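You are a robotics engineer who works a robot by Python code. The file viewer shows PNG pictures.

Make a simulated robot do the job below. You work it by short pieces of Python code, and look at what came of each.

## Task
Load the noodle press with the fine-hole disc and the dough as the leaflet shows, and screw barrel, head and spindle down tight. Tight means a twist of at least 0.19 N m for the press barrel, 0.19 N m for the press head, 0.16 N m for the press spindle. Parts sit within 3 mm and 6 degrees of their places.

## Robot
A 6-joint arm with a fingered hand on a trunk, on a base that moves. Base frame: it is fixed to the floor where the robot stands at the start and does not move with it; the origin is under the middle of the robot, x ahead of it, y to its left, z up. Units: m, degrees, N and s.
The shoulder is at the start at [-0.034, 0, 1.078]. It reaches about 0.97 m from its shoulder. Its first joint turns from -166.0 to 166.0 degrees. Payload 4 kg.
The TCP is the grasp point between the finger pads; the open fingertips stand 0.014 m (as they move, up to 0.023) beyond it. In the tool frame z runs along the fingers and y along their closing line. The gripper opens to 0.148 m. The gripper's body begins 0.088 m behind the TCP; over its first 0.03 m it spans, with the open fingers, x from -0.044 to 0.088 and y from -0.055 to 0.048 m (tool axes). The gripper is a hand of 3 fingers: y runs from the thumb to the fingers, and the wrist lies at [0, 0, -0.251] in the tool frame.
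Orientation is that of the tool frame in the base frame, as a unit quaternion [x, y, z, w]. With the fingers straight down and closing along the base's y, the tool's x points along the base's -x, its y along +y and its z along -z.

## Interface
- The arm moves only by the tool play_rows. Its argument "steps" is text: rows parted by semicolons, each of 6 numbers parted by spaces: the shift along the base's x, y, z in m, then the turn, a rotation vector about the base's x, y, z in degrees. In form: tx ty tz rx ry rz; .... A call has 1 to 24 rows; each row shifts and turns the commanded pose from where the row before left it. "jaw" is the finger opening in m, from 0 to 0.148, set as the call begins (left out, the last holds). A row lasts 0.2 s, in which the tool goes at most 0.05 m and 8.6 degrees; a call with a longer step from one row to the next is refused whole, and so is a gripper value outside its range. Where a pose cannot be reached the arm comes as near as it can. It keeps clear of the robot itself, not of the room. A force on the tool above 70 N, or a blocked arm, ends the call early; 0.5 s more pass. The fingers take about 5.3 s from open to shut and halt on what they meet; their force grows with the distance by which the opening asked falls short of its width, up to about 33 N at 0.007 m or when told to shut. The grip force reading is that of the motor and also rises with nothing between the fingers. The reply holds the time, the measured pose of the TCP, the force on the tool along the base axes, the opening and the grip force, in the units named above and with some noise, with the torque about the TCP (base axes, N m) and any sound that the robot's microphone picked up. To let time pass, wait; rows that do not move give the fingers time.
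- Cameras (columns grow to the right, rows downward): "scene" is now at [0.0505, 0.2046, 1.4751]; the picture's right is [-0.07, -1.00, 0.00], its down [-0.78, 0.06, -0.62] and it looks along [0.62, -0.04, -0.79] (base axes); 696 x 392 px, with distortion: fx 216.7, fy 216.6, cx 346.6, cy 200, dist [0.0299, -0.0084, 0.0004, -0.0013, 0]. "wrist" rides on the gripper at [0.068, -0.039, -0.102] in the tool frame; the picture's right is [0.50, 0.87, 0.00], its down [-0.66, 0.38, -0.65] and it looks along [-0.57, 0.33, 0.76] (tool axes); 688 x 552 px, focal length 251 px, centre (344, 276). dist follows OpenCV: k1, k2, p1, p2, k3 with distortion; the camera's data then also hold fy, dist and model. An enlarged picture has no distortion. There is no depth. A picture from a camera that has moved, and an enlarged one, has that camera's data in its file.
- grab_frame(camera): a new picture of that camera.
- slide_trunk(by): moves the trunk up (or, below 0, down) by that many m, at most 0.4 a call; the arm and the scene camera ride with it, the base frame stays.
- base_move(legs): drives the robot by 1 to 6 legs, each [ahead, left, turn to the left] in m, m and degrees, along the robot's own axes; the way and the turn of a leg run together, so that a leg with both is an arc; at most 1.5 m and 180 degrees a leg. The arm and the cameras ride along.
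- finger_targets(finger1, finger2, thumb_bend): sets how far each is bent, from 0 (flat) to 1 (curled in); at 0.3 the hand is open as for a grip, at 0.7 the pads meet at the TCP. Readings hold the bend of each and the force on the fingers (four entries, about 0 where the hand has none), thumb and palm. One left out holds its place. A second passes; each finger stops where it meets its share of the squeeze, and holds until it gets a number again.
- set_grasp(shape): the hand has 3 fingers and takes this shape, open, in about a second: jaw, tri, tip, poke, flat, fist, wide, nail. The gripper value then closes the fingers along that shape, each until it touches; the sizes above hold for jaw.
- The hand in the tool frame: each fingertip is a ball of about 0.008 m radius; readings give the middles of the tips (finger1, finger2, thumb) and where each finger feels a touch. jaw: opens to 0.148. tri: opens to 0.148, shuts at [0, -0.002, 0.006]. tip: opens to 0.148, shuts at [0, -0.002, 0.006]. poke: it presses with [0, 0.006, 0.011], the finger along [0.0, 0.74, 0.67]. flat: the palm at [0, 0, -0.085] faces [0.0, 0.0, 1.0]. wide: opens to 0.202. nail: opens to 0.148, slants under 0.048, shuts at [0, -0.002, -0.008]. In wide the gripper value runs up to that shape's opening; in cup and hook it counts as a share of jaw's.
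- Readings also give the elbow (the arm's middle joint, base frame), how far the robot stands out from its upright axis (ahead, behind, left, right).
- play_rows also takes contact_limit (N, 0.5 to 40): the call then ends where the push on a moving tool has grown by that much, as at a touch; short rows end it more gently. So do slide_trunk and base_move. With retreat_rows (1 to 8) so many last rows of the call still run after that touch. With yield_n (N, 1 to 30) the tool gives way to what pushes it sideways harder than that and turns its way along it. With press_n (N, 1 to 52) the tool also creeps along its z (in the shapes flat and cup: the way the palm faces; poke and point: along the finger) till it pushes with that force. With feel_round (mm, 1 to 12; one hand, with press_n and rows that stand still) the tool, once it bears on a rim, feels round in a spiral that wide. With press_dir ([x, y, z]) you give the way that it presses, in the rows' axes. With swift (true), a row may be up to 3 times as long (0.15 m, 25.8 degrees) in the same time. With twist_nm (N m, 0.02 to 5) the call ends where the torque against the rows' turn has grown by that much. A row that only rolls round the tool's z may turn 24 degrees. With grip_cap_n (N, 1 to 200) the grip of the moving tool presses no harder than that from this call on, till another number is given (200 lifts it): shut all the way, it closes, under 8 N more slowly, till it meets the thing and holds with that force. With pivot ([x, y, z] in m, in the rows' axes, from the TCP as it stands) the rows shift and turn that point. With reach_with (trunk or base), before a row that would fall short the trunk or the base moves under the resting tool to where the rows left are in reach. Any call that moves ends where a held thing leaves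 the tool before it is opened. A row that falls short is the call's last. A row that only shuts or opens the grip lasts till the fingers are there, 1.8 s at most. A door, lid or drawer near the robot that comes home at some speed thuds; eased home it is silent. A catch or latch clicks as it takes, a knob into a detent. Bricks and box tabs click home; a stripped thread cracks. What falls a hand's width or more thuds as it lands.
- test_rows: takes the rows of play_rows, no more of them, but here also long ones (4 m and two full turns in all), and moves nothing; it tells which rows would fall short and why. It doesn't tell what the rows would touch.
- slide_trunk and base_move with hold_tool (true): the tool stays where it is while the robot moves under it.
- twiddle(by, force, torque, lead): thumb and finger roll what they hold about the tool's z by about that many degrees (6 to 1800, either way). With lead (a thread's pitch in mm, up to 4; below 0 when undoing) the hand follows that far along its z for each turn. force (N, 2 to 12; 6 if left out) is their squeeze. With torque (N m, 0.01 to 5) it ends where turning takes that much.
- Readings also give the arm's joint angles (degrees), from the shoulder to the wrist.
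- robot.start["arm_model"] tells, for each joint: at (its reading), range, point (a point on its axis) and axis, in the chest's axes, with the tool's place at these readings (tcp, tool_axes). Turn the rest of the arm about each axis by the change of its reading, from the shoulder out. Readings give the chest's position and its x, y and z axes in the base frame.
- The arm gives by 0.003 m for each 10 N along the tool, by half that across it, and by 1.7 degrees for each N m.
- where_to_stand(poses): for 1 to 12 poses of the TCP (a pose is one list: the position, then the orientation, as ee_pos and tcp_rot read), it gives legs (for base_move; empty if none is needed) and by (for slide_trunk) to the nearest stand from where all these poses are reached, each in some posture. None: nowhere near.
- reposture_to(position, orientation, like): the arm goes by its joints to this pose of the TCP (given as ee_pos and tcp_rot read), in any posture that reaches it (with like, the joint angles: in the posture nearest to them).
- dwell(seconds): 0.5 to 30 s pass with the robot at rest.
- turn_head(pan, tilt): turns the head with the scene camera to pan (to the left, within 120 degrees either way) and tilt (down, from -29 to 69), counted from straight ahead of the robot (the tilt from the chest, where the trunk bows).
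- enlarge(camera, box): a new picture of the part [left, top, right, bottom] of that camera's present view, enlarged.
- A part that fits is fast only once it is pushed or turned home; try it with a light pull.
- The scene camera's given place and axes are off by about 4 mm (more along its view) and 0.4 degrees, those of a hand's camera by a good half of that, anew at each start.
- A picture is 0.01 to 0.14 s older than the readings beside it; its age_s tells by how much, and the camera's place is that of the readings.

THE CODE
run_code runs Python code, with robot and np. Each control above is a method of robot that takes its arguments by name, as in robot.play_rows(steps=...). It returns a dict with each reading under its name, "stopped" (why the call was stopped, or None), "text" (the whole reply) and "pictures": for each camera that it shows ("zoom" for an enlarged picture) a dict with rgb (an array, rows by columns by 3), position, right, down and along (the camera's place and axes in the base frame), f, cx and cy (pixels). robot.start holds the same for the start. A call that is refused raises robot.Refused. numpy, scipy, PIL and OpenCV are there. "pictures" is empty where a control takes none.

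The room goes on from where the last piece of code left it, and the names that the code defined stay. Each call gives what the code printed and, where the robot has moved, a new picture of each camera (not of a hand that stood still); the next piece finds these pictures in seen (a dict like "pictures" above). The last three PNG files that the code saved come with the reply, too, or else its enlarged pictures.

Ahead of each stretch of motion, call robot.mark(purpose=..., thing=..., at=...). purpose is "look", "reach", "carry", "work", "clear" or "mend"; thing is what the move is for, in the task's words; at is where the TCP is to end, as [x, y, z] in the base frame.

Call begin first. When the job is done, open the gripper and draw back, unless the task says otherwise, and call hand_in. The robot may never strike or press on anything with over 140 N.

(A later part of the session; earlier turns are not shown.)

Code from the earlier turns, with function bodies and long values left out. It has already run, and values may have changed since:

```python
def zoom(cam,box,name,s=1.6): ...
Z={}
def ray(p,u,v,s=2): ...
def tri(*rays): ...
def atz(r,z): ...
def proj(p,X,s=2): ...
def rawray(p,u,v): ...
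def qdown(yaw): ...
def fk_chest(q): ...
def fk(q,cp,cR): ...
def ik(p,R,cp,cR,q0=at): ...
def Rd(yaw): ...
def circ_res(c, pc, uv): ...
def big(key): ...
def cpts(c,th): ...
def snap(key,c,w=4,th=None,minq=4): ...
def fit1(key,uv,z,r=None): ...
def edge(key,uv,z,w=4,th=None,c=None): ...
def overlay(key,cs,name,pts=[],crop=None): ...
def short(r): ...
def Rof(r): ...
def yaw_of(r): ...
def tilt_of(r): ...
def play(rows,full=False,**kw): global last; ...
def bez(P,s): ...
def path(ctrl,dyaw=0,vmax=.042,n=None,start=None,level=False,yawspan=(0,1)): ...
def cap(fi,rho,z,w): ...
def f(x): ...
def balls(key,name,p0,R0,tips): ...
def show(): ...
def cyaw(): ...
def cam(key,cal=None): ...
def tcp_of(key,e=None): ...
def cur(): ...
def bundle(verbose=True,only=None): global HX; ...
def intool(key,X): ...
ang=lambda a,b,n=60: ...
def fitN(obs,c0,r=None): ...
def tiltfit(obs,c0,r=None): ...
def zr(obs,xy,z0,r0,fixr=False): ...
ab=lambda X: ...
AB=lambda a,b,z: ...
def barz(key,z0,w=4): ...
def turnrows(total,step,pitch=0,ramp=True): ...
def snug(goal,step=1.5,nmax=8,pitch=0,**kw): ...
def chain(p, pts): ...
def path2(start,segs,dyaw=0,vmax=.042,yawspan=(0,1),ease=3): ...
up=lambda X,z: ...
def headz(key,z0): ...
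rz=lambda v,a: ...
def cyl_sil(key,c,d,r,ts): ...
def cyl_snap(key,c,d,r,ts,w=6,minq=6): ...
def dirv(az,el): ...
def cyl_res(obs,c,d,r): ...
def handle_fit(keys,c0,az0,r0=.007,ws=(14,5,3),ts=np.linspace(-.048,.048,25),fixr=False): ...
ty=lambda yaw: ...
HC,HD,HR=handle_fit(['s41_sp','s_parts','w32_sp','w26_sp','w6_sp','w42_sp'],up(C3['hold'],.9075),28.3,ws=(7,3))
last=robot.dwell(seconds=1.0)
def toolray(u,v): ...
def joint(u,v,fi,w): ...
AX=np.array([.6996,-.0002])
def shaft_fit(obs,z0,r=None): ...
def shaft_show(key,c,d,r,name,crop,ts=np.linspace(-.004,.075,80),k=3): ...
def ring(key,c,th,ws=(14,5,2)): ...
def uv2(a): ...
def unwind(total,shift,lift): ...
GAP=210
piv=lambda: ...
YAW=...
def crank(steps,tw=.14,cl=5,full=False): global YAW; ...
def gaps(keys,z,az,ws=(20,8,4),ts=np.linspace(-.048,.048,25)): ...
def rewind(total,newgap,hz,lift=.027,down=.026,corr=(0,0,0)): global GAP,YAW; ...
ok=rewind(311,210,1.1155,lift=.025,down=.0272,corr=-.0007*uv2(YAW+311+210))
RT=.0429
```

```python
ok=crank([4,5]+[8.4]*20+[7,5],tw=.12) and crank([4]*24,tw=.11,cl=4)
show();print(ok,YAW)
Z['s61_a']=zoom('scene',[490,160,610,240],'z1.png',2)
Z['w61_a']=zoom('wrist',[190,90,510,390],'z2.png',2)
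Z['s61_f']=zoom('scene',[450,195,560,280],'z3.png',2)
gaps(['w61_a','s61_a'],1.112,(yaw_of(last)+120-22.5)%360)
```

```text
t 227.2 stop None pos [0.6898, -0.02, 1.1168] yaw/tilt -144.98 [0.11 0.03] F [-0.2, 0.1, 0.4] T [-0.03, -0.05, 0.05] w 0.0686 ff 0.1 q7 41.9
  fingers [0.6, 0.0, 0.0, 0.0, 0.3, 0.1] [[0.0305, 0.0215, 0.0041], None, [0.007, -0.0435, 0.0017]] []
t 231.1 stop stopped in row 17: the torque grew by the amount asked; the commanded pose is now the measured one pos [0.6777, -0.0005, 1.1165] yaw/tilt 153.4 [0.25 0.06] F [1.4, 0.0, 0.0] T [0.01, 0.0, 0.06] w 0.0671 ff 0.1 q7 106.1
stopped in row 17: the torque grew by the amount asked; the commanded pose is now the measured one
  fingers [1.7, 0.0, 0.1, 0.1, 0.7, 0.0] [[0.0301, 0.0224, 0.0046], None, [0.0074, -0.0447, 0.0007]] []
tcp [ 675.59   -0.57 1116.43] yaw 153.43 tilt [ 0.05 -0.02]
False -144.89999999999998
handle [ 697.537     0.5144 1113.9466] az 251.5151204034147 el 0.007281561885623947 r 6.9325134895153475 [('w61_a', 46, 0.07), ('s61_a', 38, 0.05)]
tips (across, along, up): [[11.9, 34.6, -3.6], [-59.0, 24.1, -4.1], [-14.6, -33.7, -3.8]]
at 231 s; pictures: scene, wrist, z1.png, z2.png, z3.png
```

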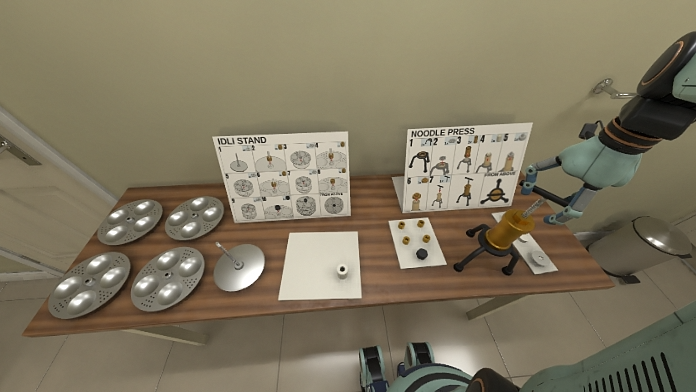

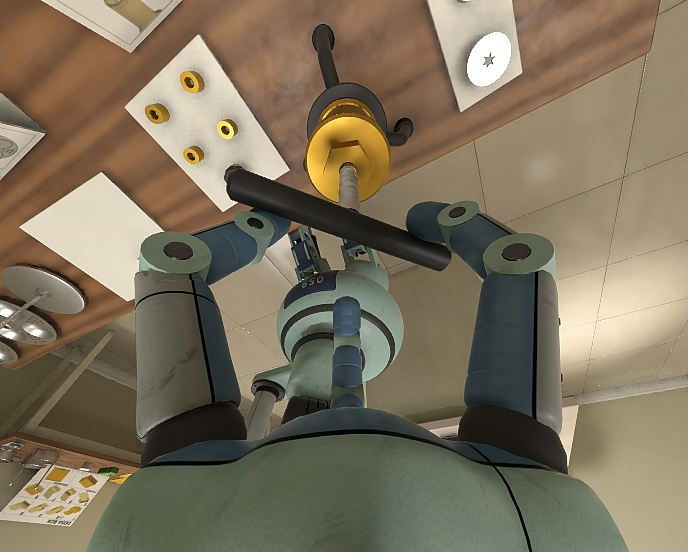

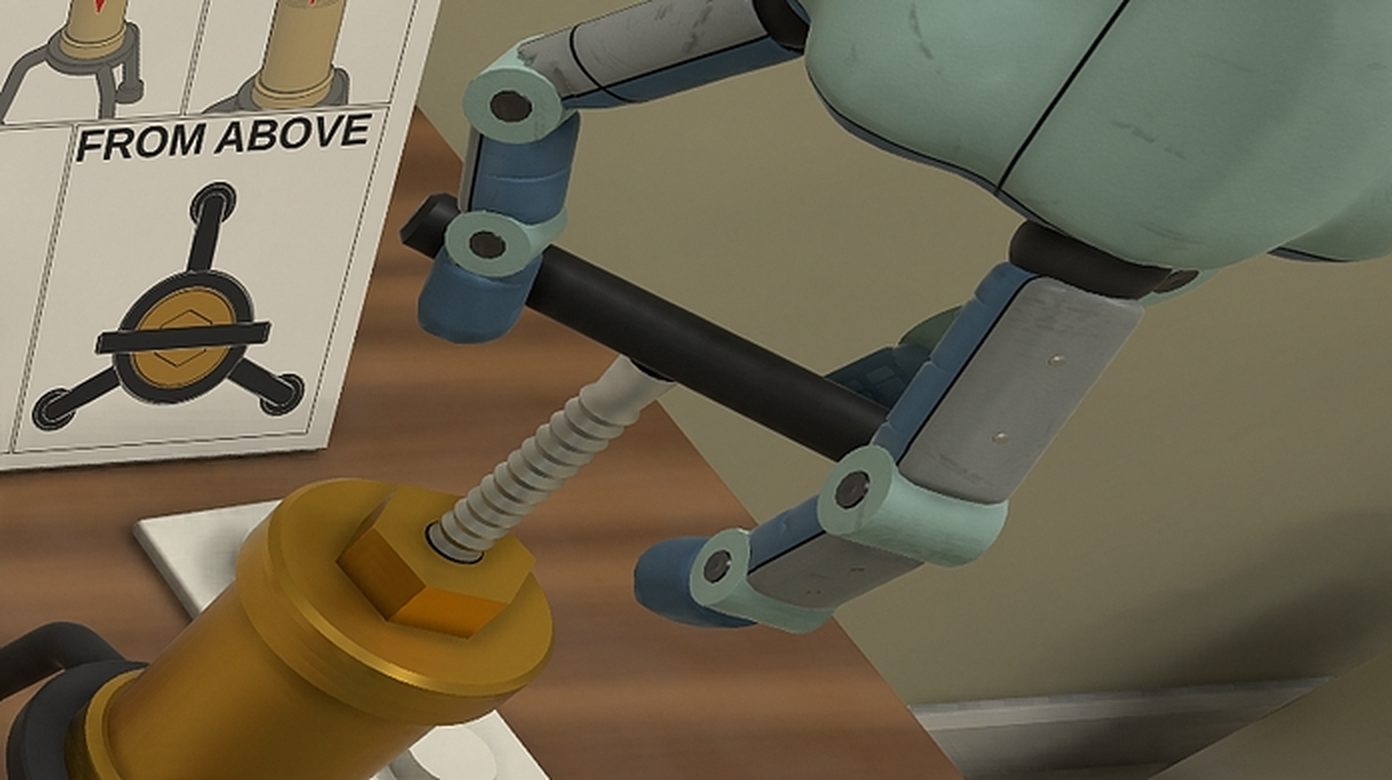

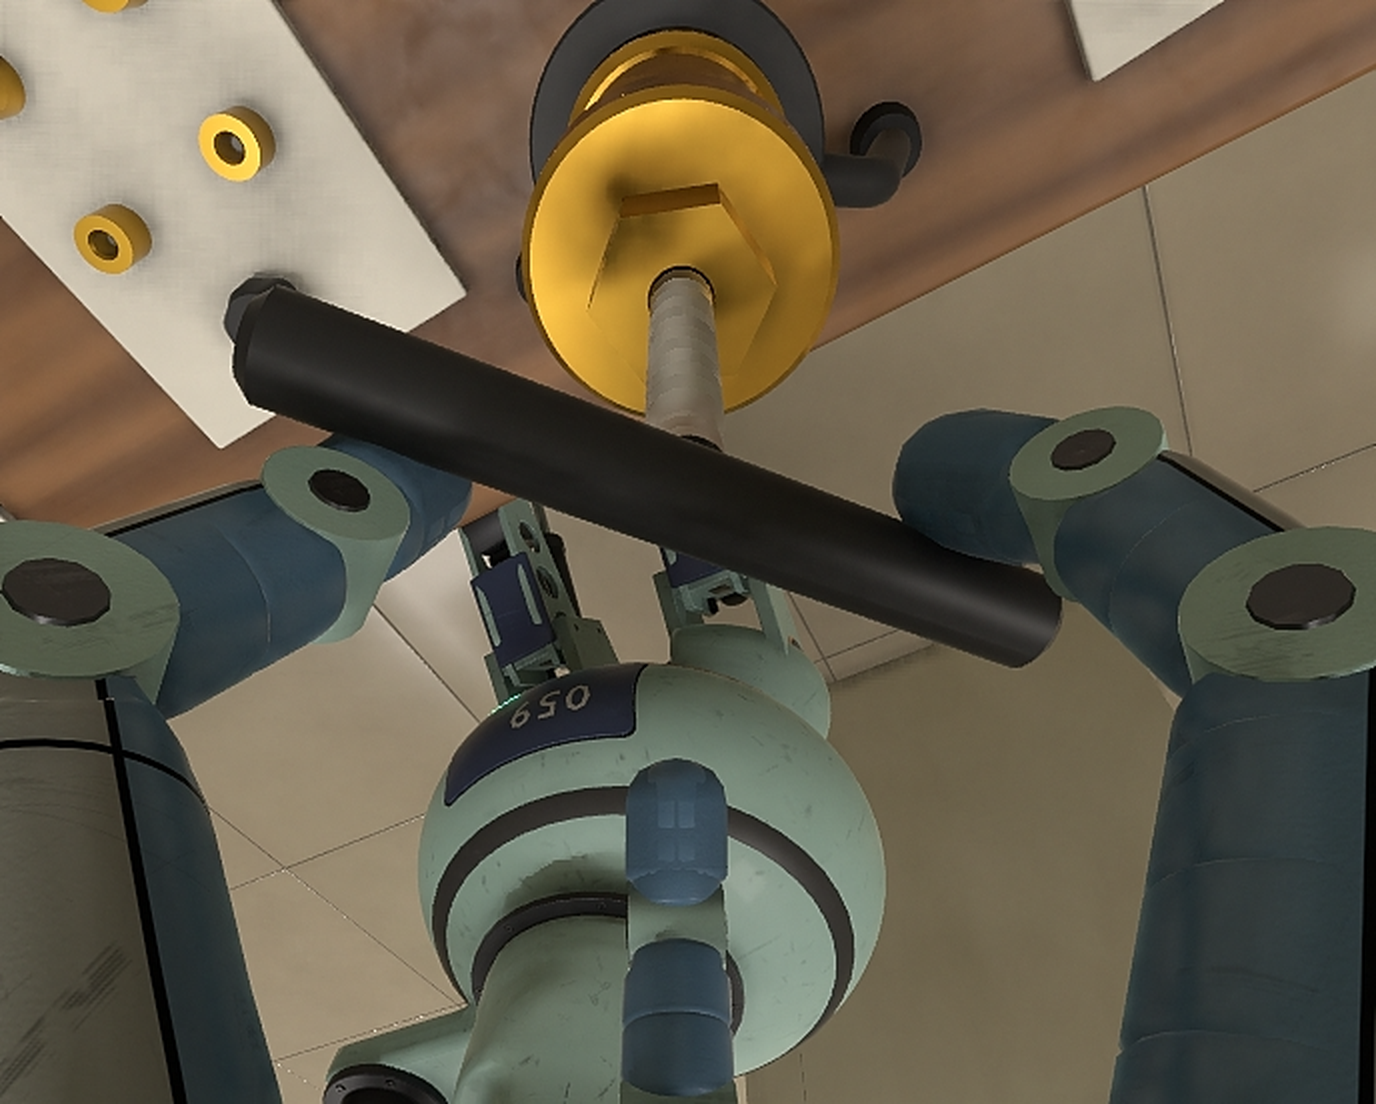

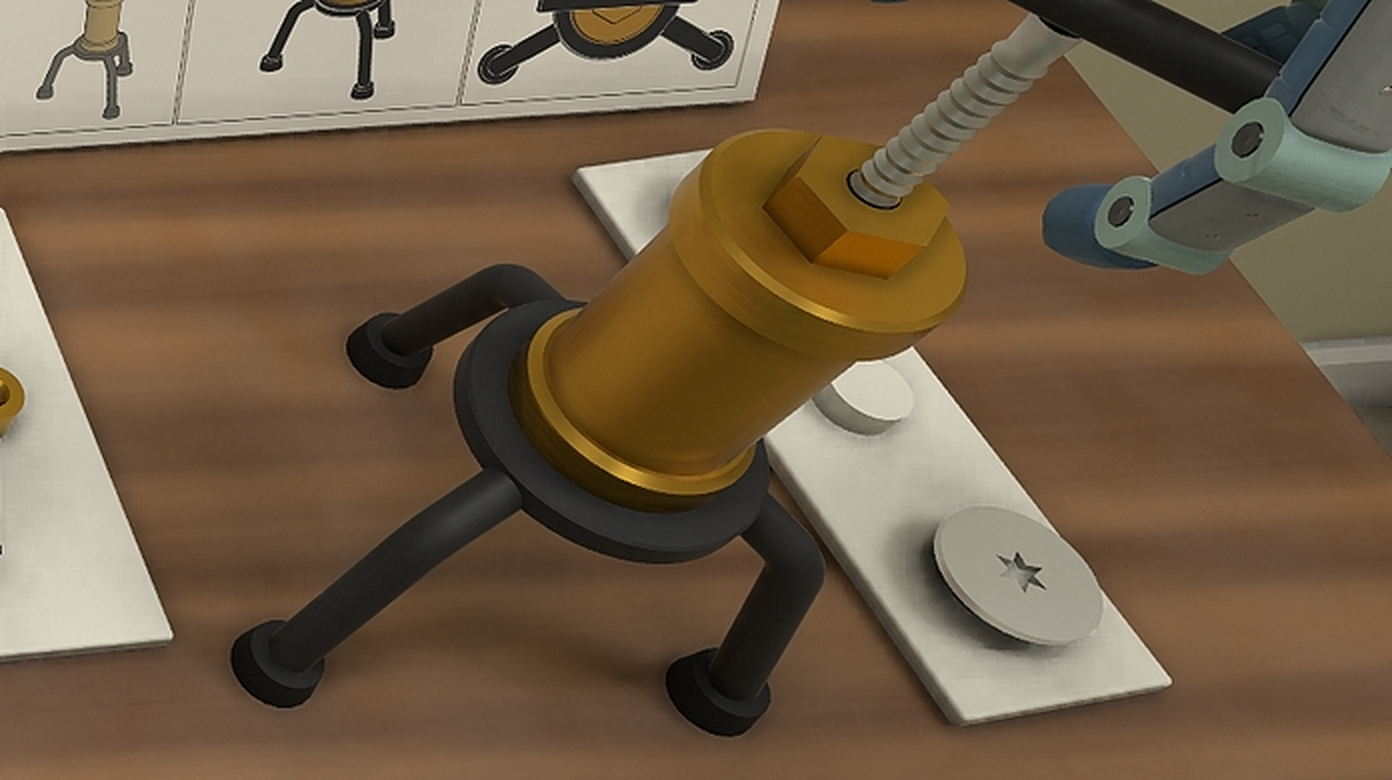

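```python
YAW=153.4
def axis_torque(r):
    F=np.array(r['ft_force']);return r['wrist_torque'][2]+np.cross(-np.array(piv()),F)[2]
def snug2(goal,step=2.,nmax=8):
    global YAW
    for i in range(nmax):
        ff=last['finger forces'];n=uv2(YAW+120-22+90)
        sh=n*np.clip((ff[0]-ff[4])*.0002,-.0004,.0004)
        r=play([[sh[0],sh[1],-.005*step/360,0,0,-step]],pivot=piv());YAW-=step
        T=axis_torque(r);ff=r['finger forces']
        print('   axis torque %.3f'%T,'by fingers %.3f'%((ff[0]+ff[4])*.035),ff)
        extra=[l for l in r['text'].split('\n') if 'sound' in l or 'heard' in l or 'stopped' in l]
        if extra: print(extra);break
        if T>=goal or np.linalg.norm(r['ft_force'][:2])>3: break
snug2(.245)
Z['s62_a']=zoom('scene',[490,160,610,240],'z1.png',2)
Z['w62_a']=zoom('wrist',[190,90,510,390],'z2.png',2)
Z['s62_f']=zoom('scene',[450,195,560,280],'z3.png',2)
gaps(['w62_a','s62_a'],1.1125,(yaw_of(last)+120-21)%360)
```

```text
t 231.7 stop None pos [0.6783, 0.0006, 1.1159] yaw/tilt 151.65 [0.14 0.08] F [0.6, -1.0, -1.0] T [-0.03, 0.03, 0.14] w 0.0689 ff 0.0 q7 108.1
   axis torque 0.162 by fingers 0.161 [2.6, 0.1, 0.0, 0.1, 2.0, 0.0]
t 232.4 stop None pos [0.6784, 0.0009, 1.1163] yaw/tilt 149.73 [0.03 0.11] F [0.4, 1.2, -0.9] T [0.06, -0.02, 0.26] w 0.0678 ff 0.0 q7 110.0
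   axis torque 0.234 by fingers 0.224 [3.3, 0.1, 0.0, 0.0, 3.1, 0.0]
t 233.0 stop None pos [0.6771, 0.002, 1.1154] yaw/tilt 147.84 [0.1  0.33] F [0.5, 0.0, 0.2] T [0.01, -0.02, 0.28] w 0.0678 ff 0.0 q7 111.9
   axis torque 0.280 by fingers 0.221 [3.2, 0.0, 0.0, 0.0, 3.1, 0.0]
handle [ 699.4056   -0.1168 1112.538 ] az 247.89280082553407 el -0.029916167541522633 r 6.9325134895153475 [('w62_a', 44, 0.05), ('s62_a', 33, 0.04)]
tips (across, along, up): [[11.3, 34.8, -3.3], [-60.1, 22.0, -4.2], [-13.9, -33.1, -3.6]]
at 233 s; pictures: scene, wrist, z1.png, z2.png, z3.png
```

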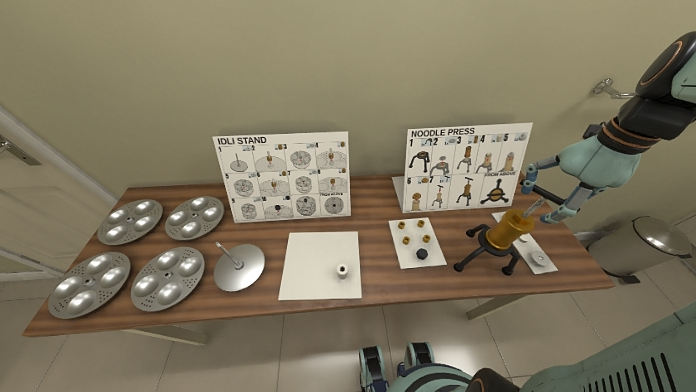

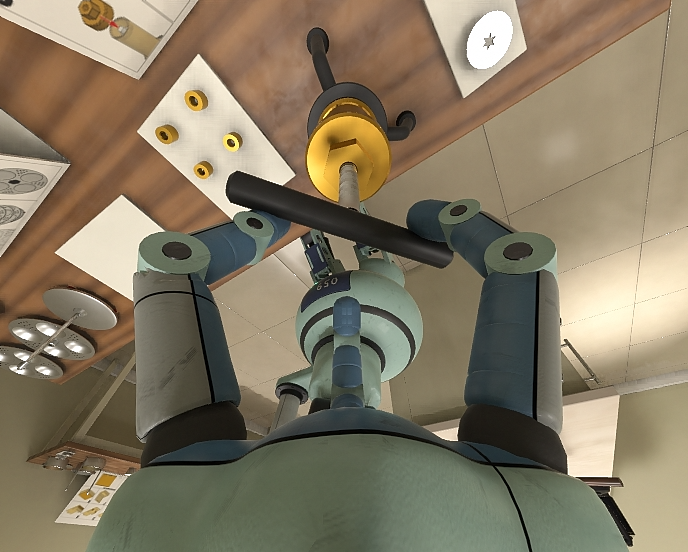

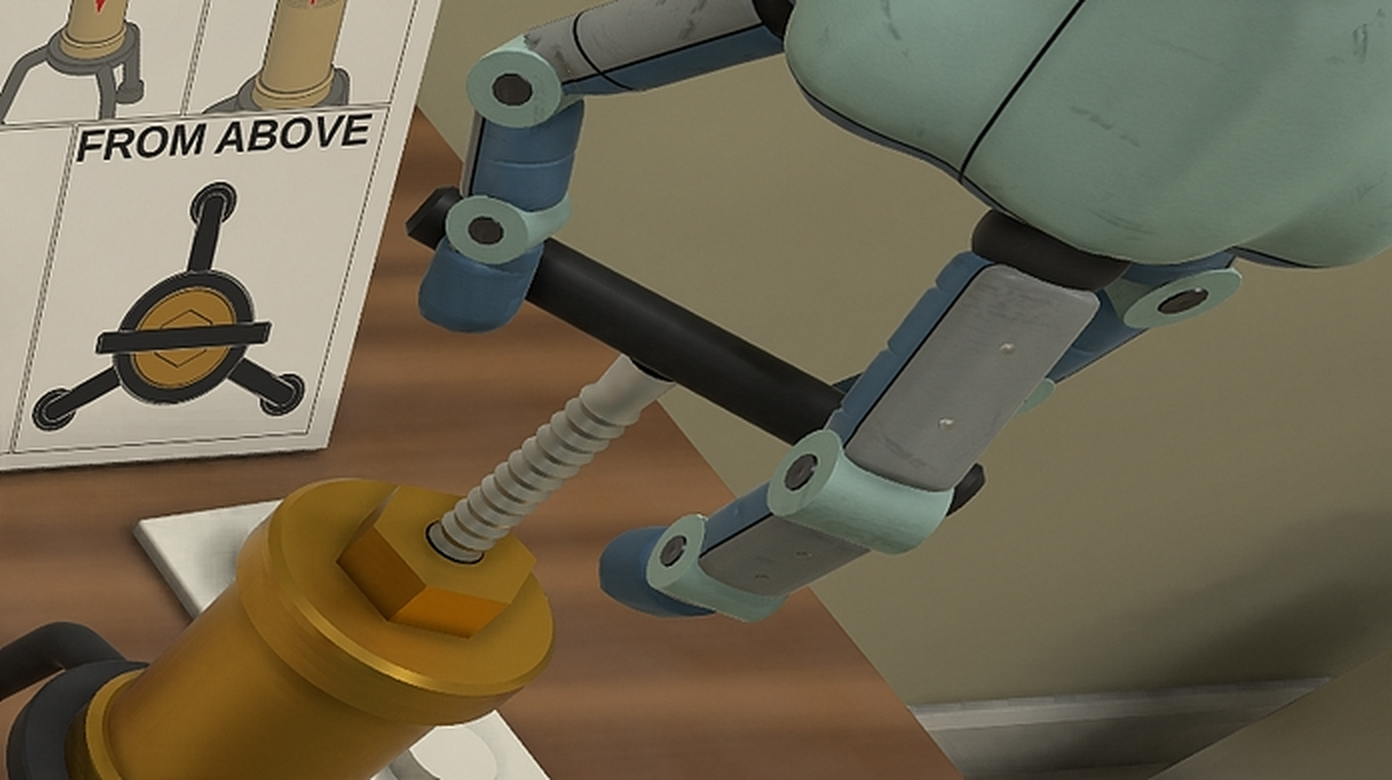

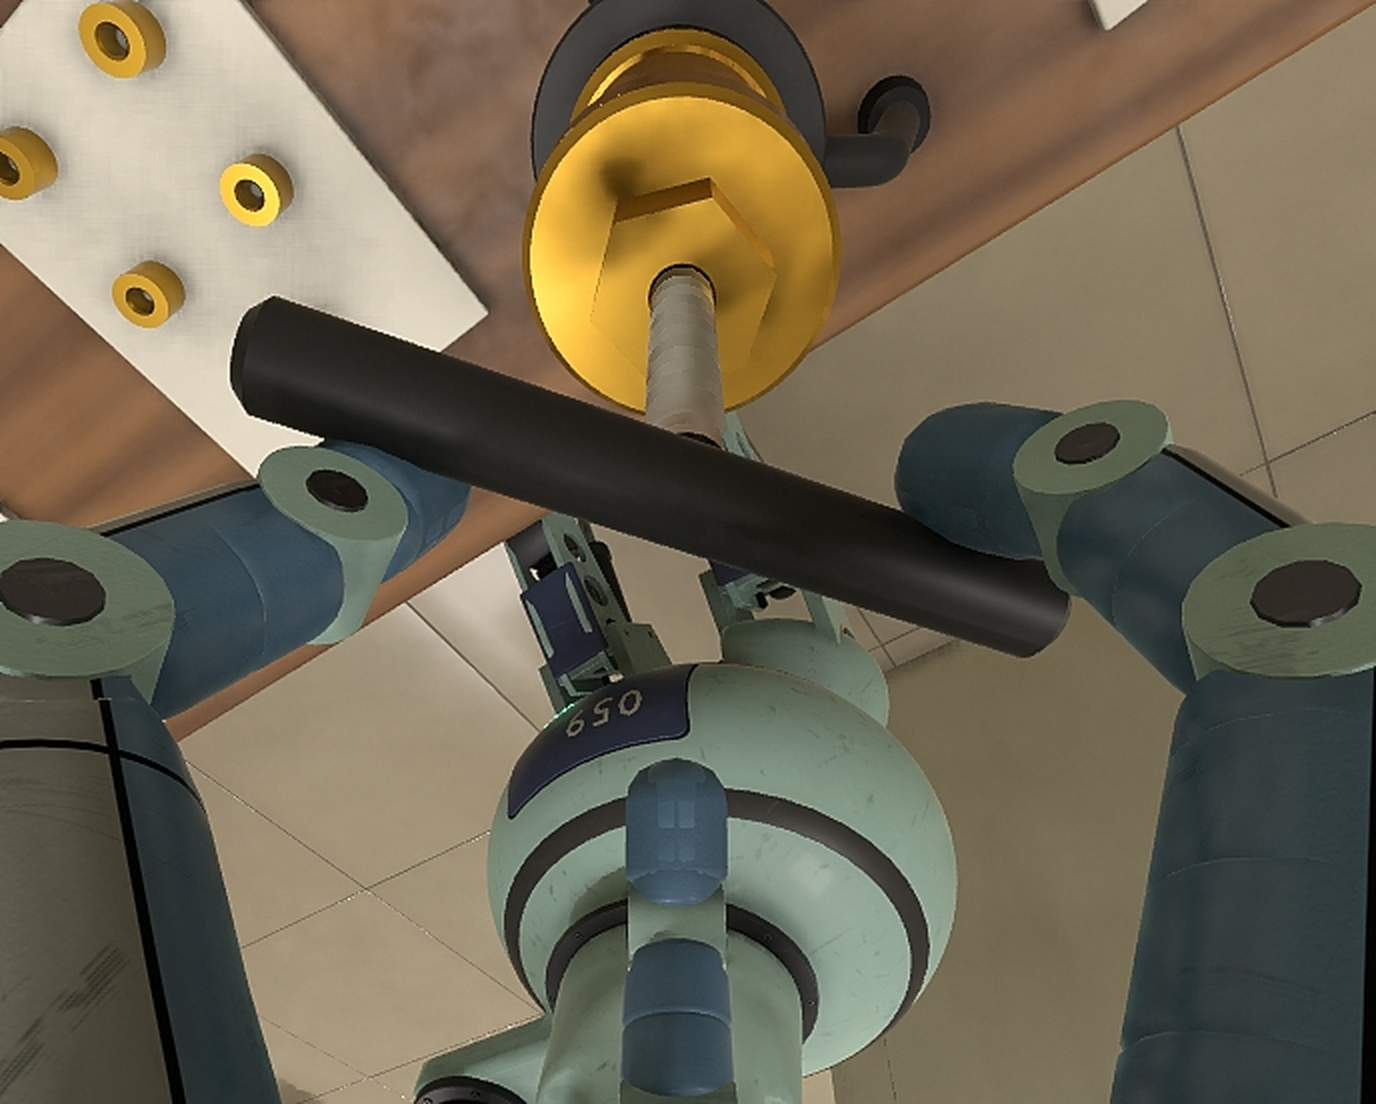

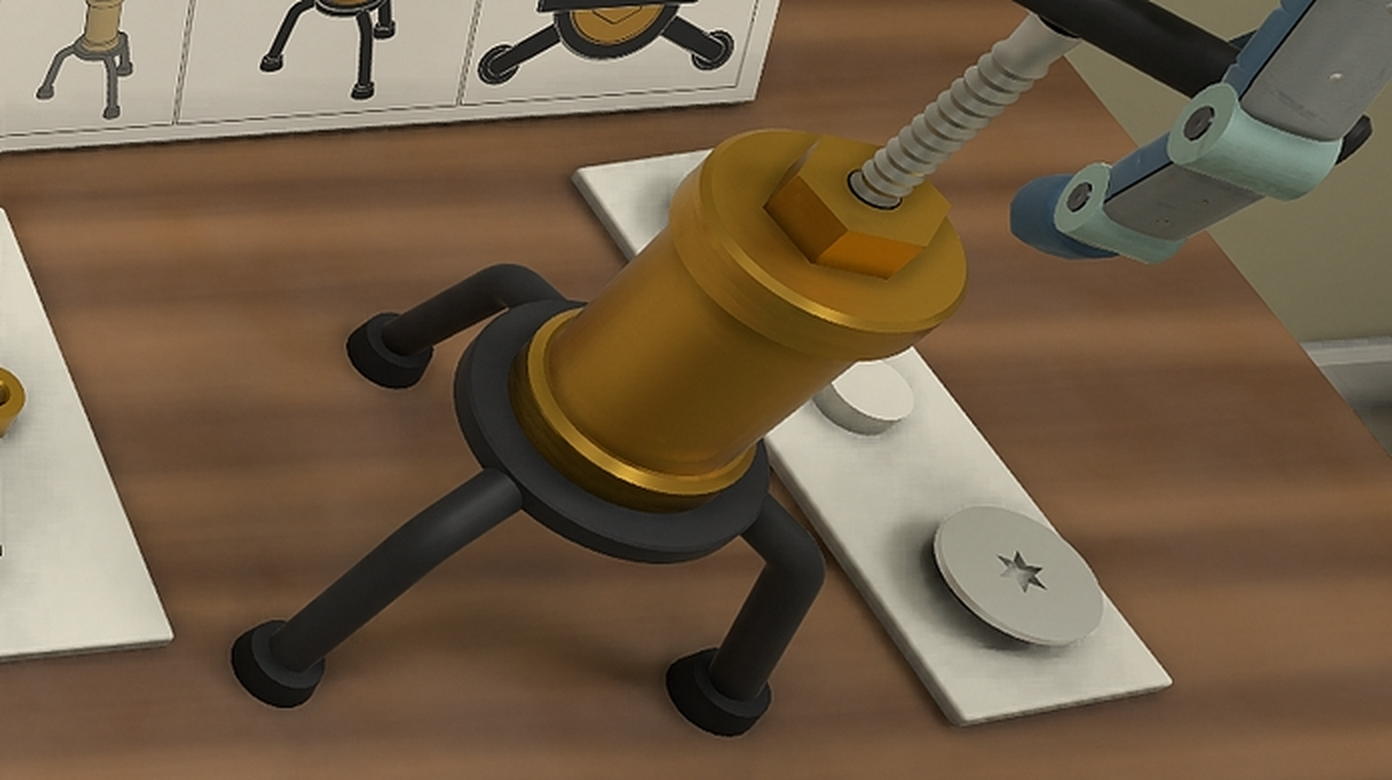

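```python
def meanT(n=8):
    rs=[robot.grab_frame(camera='wrist') for _ in range(n)]
    if 'wrist_torque' in rs[0]: print('mean',np.round([axis_torque(r) for r in rs],3),rs[-1].get('finger forces'),rs[-1].get('time'))
    else: print(rs[0]['text'])
meanT(2)
snug2(.3,step=2.5,nmax=1)
print(last['text'])
Z['s63_a']=zoom('scene',[490,160,610,240],'z1.png',2)
Z['w63_a']=zoom('wrist',[190,90,510,390],'z2.png',2)
Z['s63_f']=zoom('scene',[450,195,560,280],'z3.png',2)
gaps(['w63_a','s63_a'],1.1125,(yaw_of(last)+120-20)%360)
```

```text
taken
t 233.6 stop None pos [0.6789, 0.003, 1.1164] yaw/tilt 145.2 [0.14 0.08] F [0.7, 0.2, -1.2] T [0.0, 0.0, 0.28] w 0.0676 ff 0.1 q7 114.8
   axis torque 0.274 by fingers 0.256 [3.6, 0.1, 0.1, 0.0, 3.7, 0.1]
time: 233.6
ee_pos: [0.6789, 0.003, 1.1164]
tcp_rot: [0.954, -0.299, 0.001, -0.001]
ft_force: [0.7, 0.2, -1.2]
wrist_torque: [0.0, 0.0, 0.28]
width: 0.0676
finger_force: 0.1
shape: jaw
bend: [0.51, 0.52, 0.52]
finger forces: [3.6, 0.1, 0.1, 0.0, 3.7, 0.1]
fingertips: [[0.0366, 0.0215, 0.0057], [-0.0359, 0.0214, 0.0066], [-0.0001, -0.0409, 0.0064]]
touch: [[0.0315, 0.0216, 0.0047], -, [0.0065, -0.0438, 0.0013]]
joint angles: [39.8, -2.9, 0.0, 105.2, 6.7, 70.3, 114.8]
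elbow: [0.3444, 0.0556, 1.4458]
joints allow a turn about the tool's z of: [50.0, -280.0]
trunk travel left (down, up): [-0.23, 0.087]
robot x, y, heading: [0.3009, 0.0435, 31.5]
stands out: [0.389, 0.301, 0.34, 0.309]
chest position: [0.2476, 0.0105, 1.0825]
chest axes: [[0.8393, 0.5177, -0.1661], [-0.525, 0.8511, 0.0], [0.1414, 0.0872, 0.9861]]
head pan, tilt: [-4.1, 51.8]
handle [ 699.3312   -0.0758 1112.5744] az 245.25283930311832 el -0.048364680527136224 r 6.9325134895153475 [('w63_a', 45, 0.04), ('s63_a', 30, 0.01)]
tips (across, along, up): [[11.6, 33.4, -2.8], [-59.8, 20.7, -3.7], [-13.7, -34.4, -3.3]]
at 234 s; pictures: scene, wrist, z1.png, z2.png, z3.png
```

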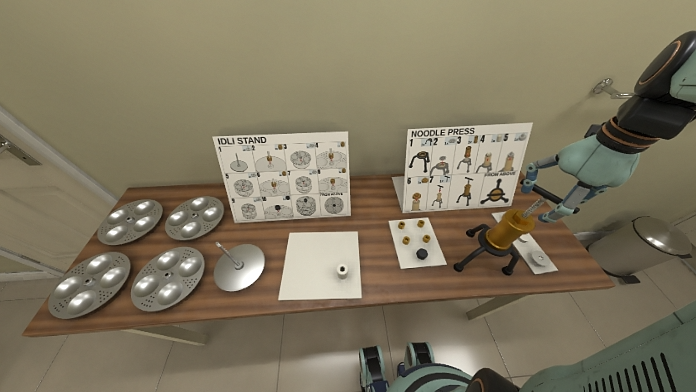

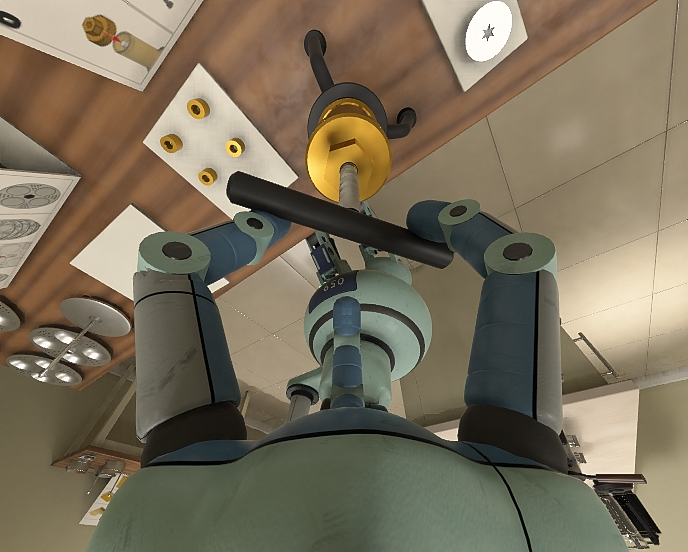

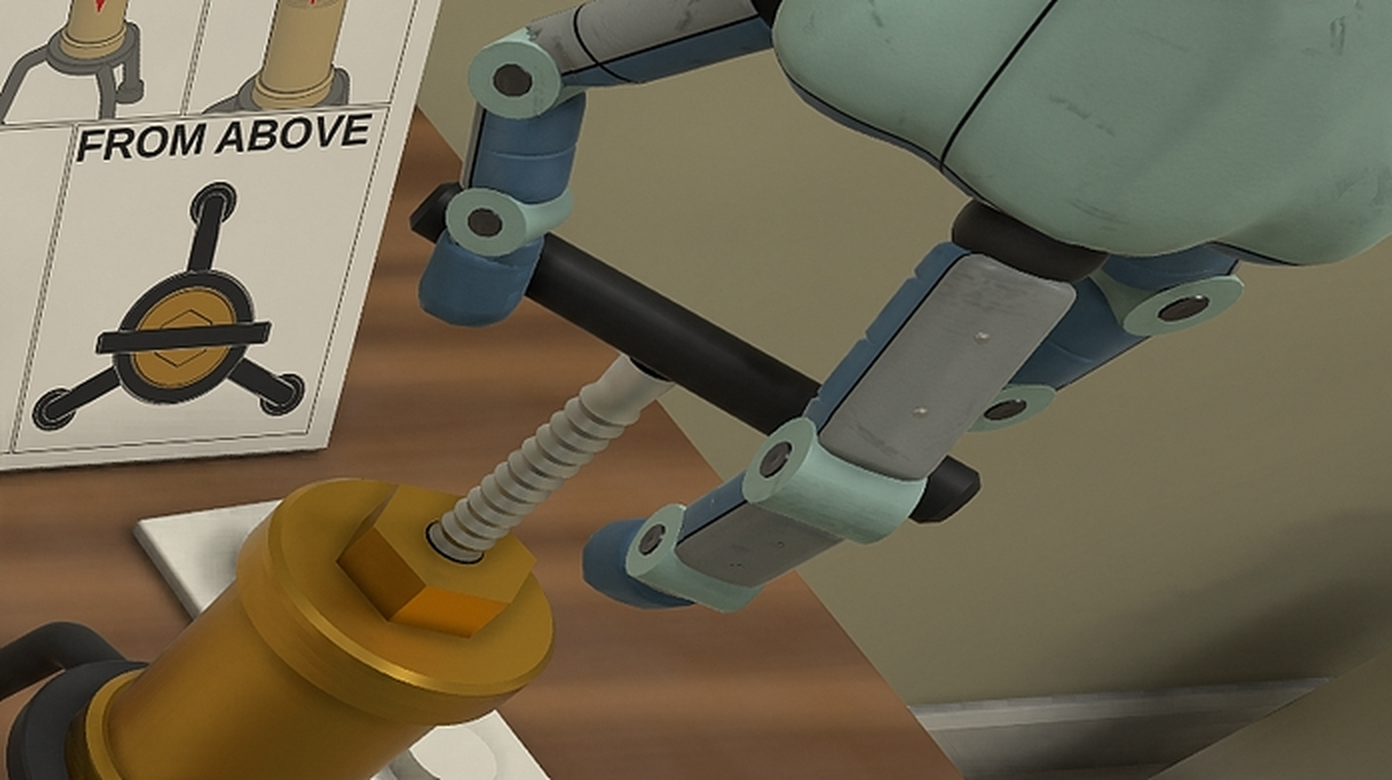

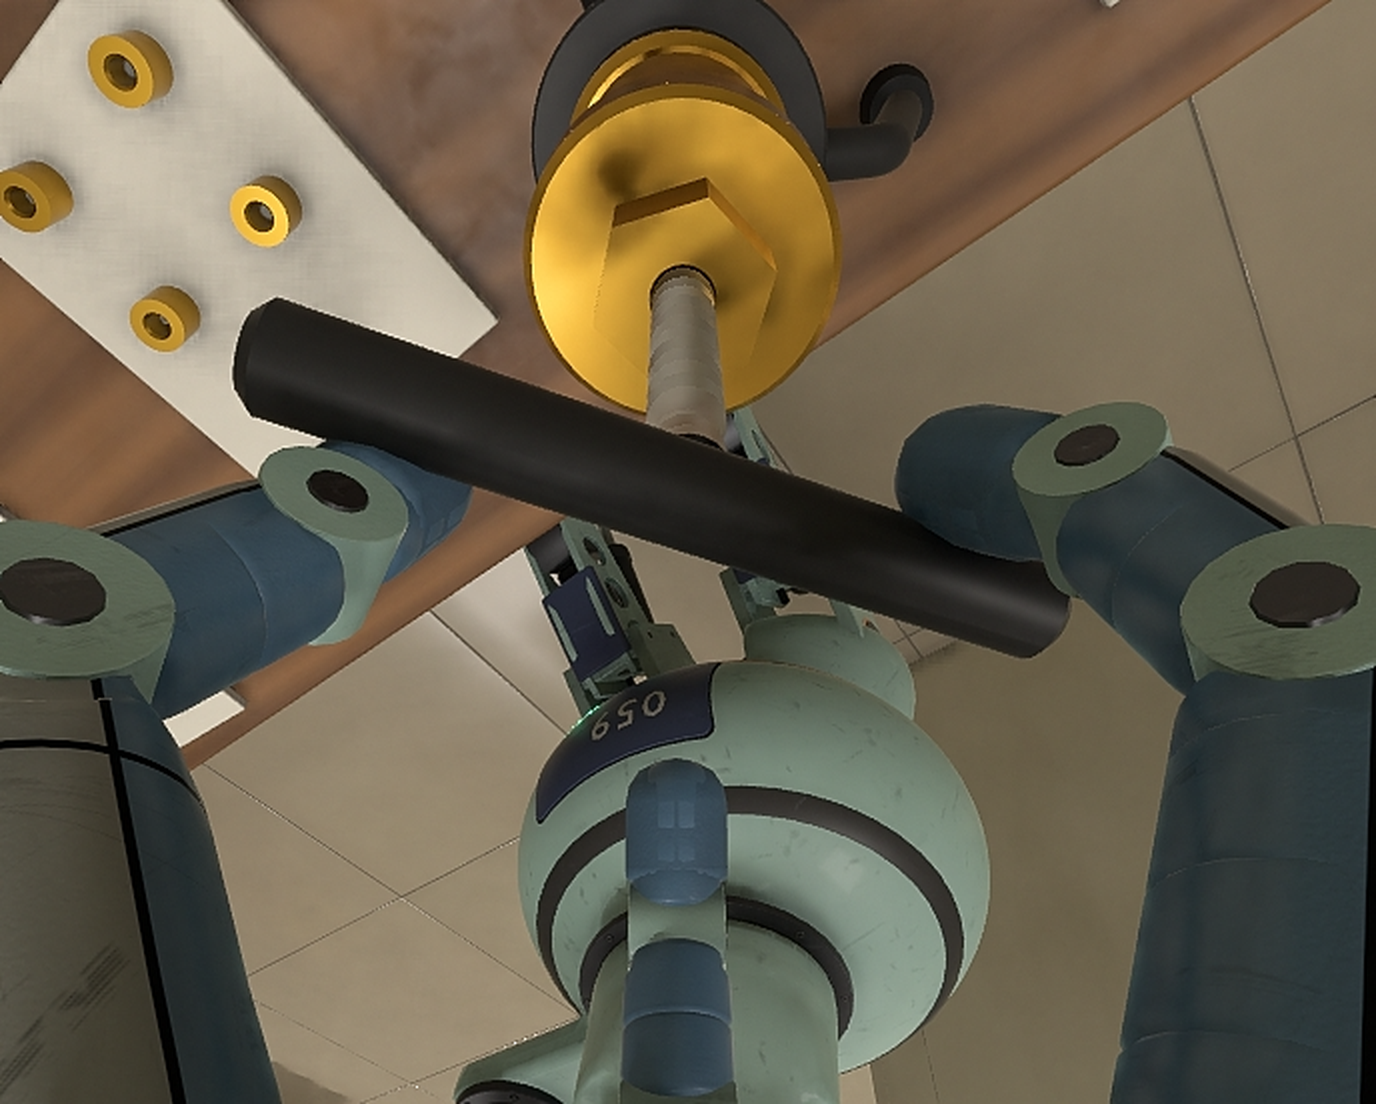

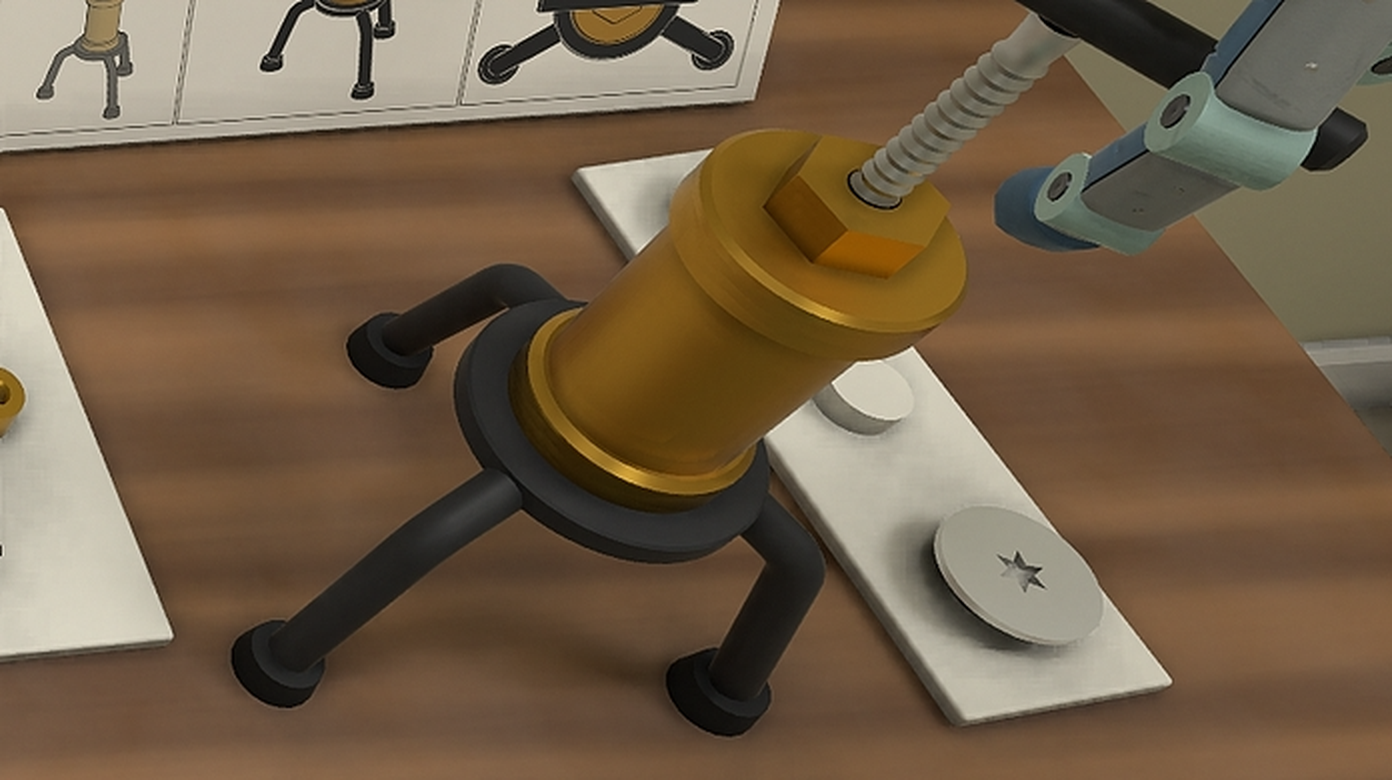

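```python
T=lambda y:-RT/2*uv2(y+GAP)
rows=[];y=YAW
for a,z in [(5,0),(5,.003),(3,.011),(0,.017)]:
    rows.append(np.r_[T(y+a)-T(y)+[0,0,z],0,0,a]);y+=a
rows+=[np.r_[v,0,0,0] for v in [(-.003,-.001,.02),(-.008,-.002,.02),(-.014,-.004,.017),(-.017,-.005,.013),(-.015,-.004,.008),(-.009,-.003,.004),(-.004,-.001,.001)]]
end=np.array(last['ee_pos'])+np.sum(rows,0)[:3]
t=robot.test_rows(steps='; '.join(' '.join('%.5f'%v for v in r) for r in rows))['text'];print(t,end)
robot.mark(purpose='clear',thing='press spindle',at=end.tolist())
play(rows,jaw=.13,full=True)
Z['s64_a']=zoom('scene',[435,170,590,285],'z1.png',2)
Z['w64_a']=zoom('wrist',[200,0,500,260],'z2.png',2)
handle_fit(['s64_a'],np.array([AX[0],AX[1],1.1125]),245,r0=HR,fixr=True,ws=(8,4))
```

```text
would fall short: row 11 (row 11: the arm would meet the robot's body; short by 0.004 m and 0.0 degrees; the last pose is in reach with the trunk moved by 0.05 m; with reach_with the robot looks for a place from which the rows are in reach)
fingertips at the last pose, as now bent (base frame): [[0.634, -0.056, 1.223], [0.567, -0.028, 1.223], [0.624, 0.017, 1.223]] [ 0.609  -0.0219  1.2304]
time: 236.1
ee_pos: [0.6117, -0.0226, 1.2295]
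tcp_rot: [0.981, -0.193, 0.002, -0.002]
ft_force: [-0.6, 0.2, 0.4]
wrist_torque: [-0.01, 0.03, -0.04]
width: 0.1297
finger_force: 0.0
shape: jaw
bend: [0.35, 0.35, 0.35]
finger forces: [0.0, 0.0, 0.0, 0.0, 0.1, 0.0]
fingertips: [[0.063, 0.0376, 0.0041], [-0.0631, 0.0358, 0.0059], [-0.0006, -0.0735, 0.0047]]
joint angles: [48.9, -13.4, 0.0, 98.6, 7.5, 88.4, 95.3]
elbow: [0.2771, 0.0744, 1.4484]
joints allow a turn about the tool's z of: [70.0, -260.0]
trunk travel left (down, up): [-0.23, 0.087]
robot x, y, heading: [0.3009, 0.0435, 31.5]
stands out: [0.33, 0.301, 0.34, 0.306]
chest position: [0.2476, 0.0105, 1.0824]
chest axes: [[0.8393, 0.5177, -0.1661], [-0.525, 0.8511, -0.0001], [0.1413, 0.0872, 0.9861]]
head pan, tilt: [-4.1, 51.8]
handle [ 701.934    -1.2883 1110.5428] az 244.82191917274048 el 0.21561396787939538 r 6.9325134895153475 [('s64_a', 48, 0.0)]
at 236 s; pictures: scene, wrist, z1.png, z2.png
```

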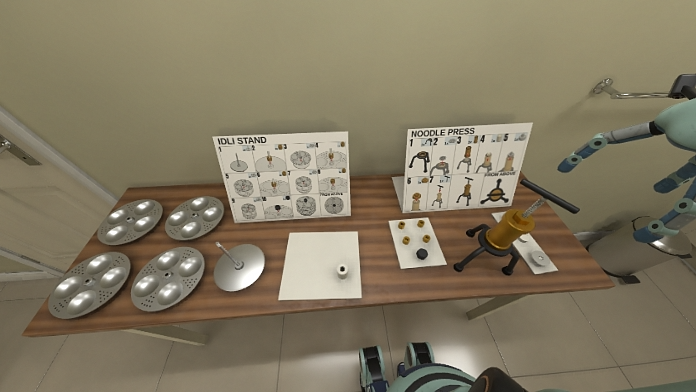

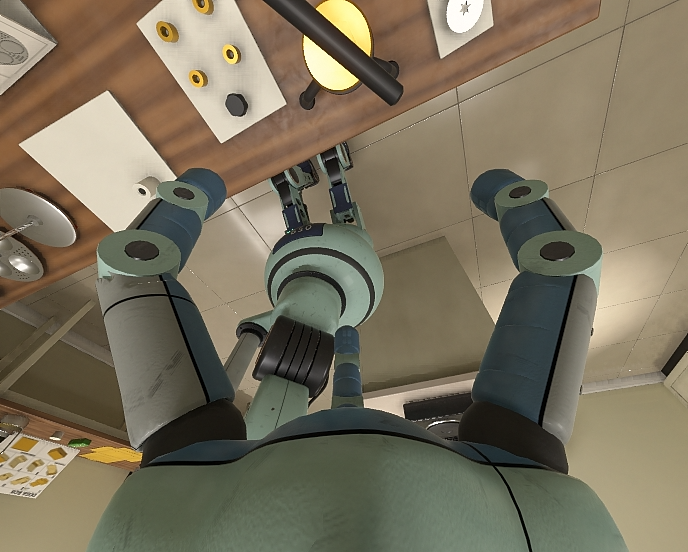

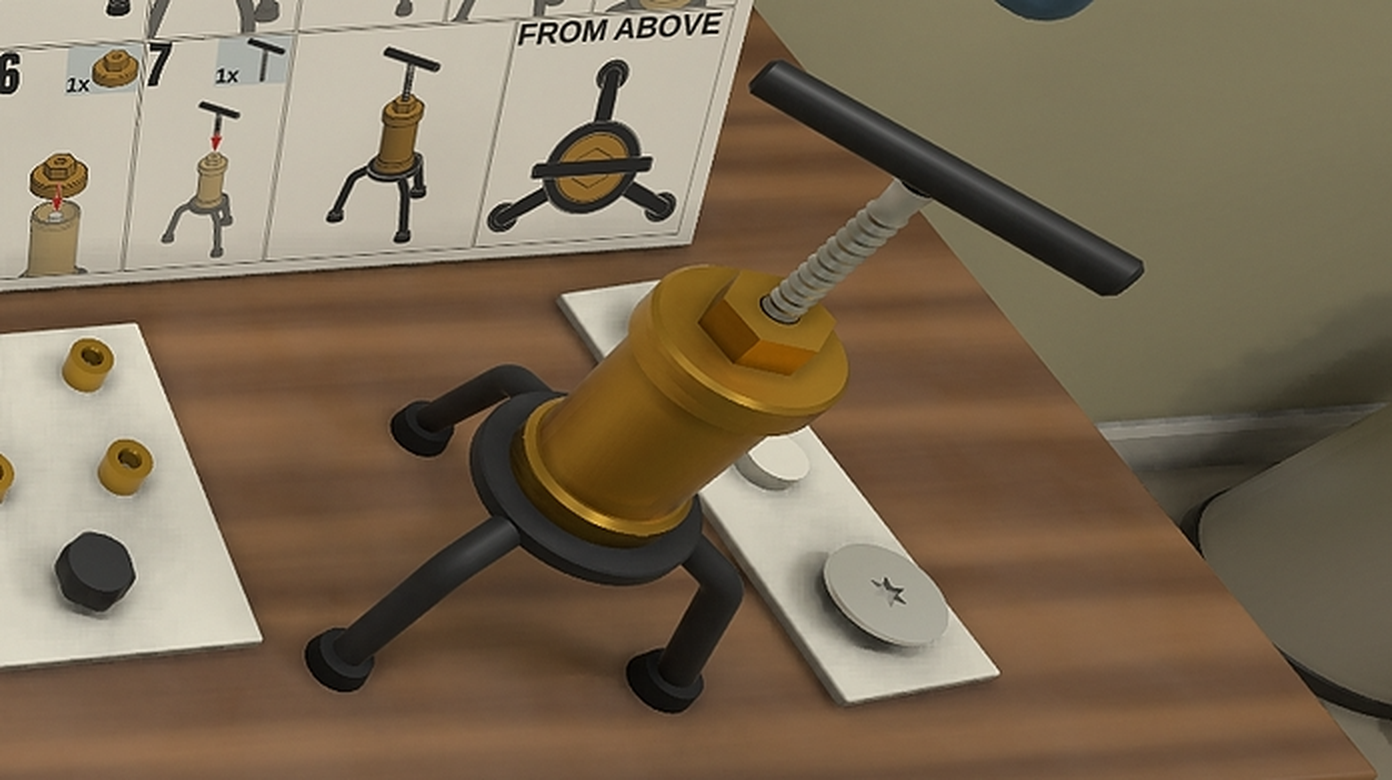

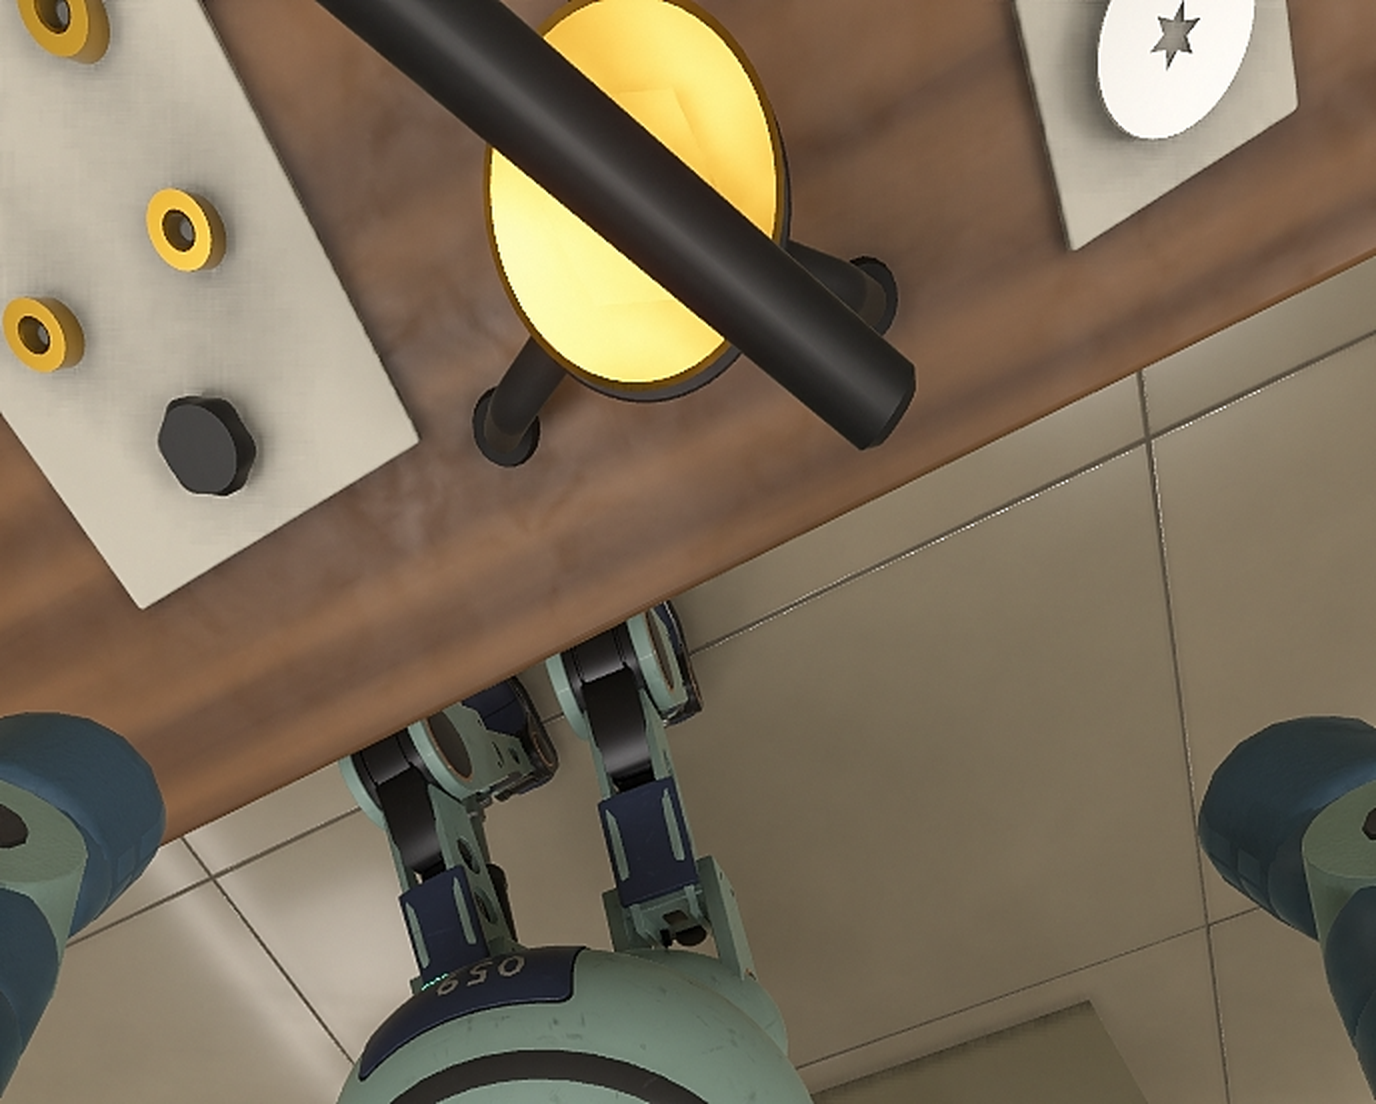

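Request:
hand_in()

```text
Handed in.
```

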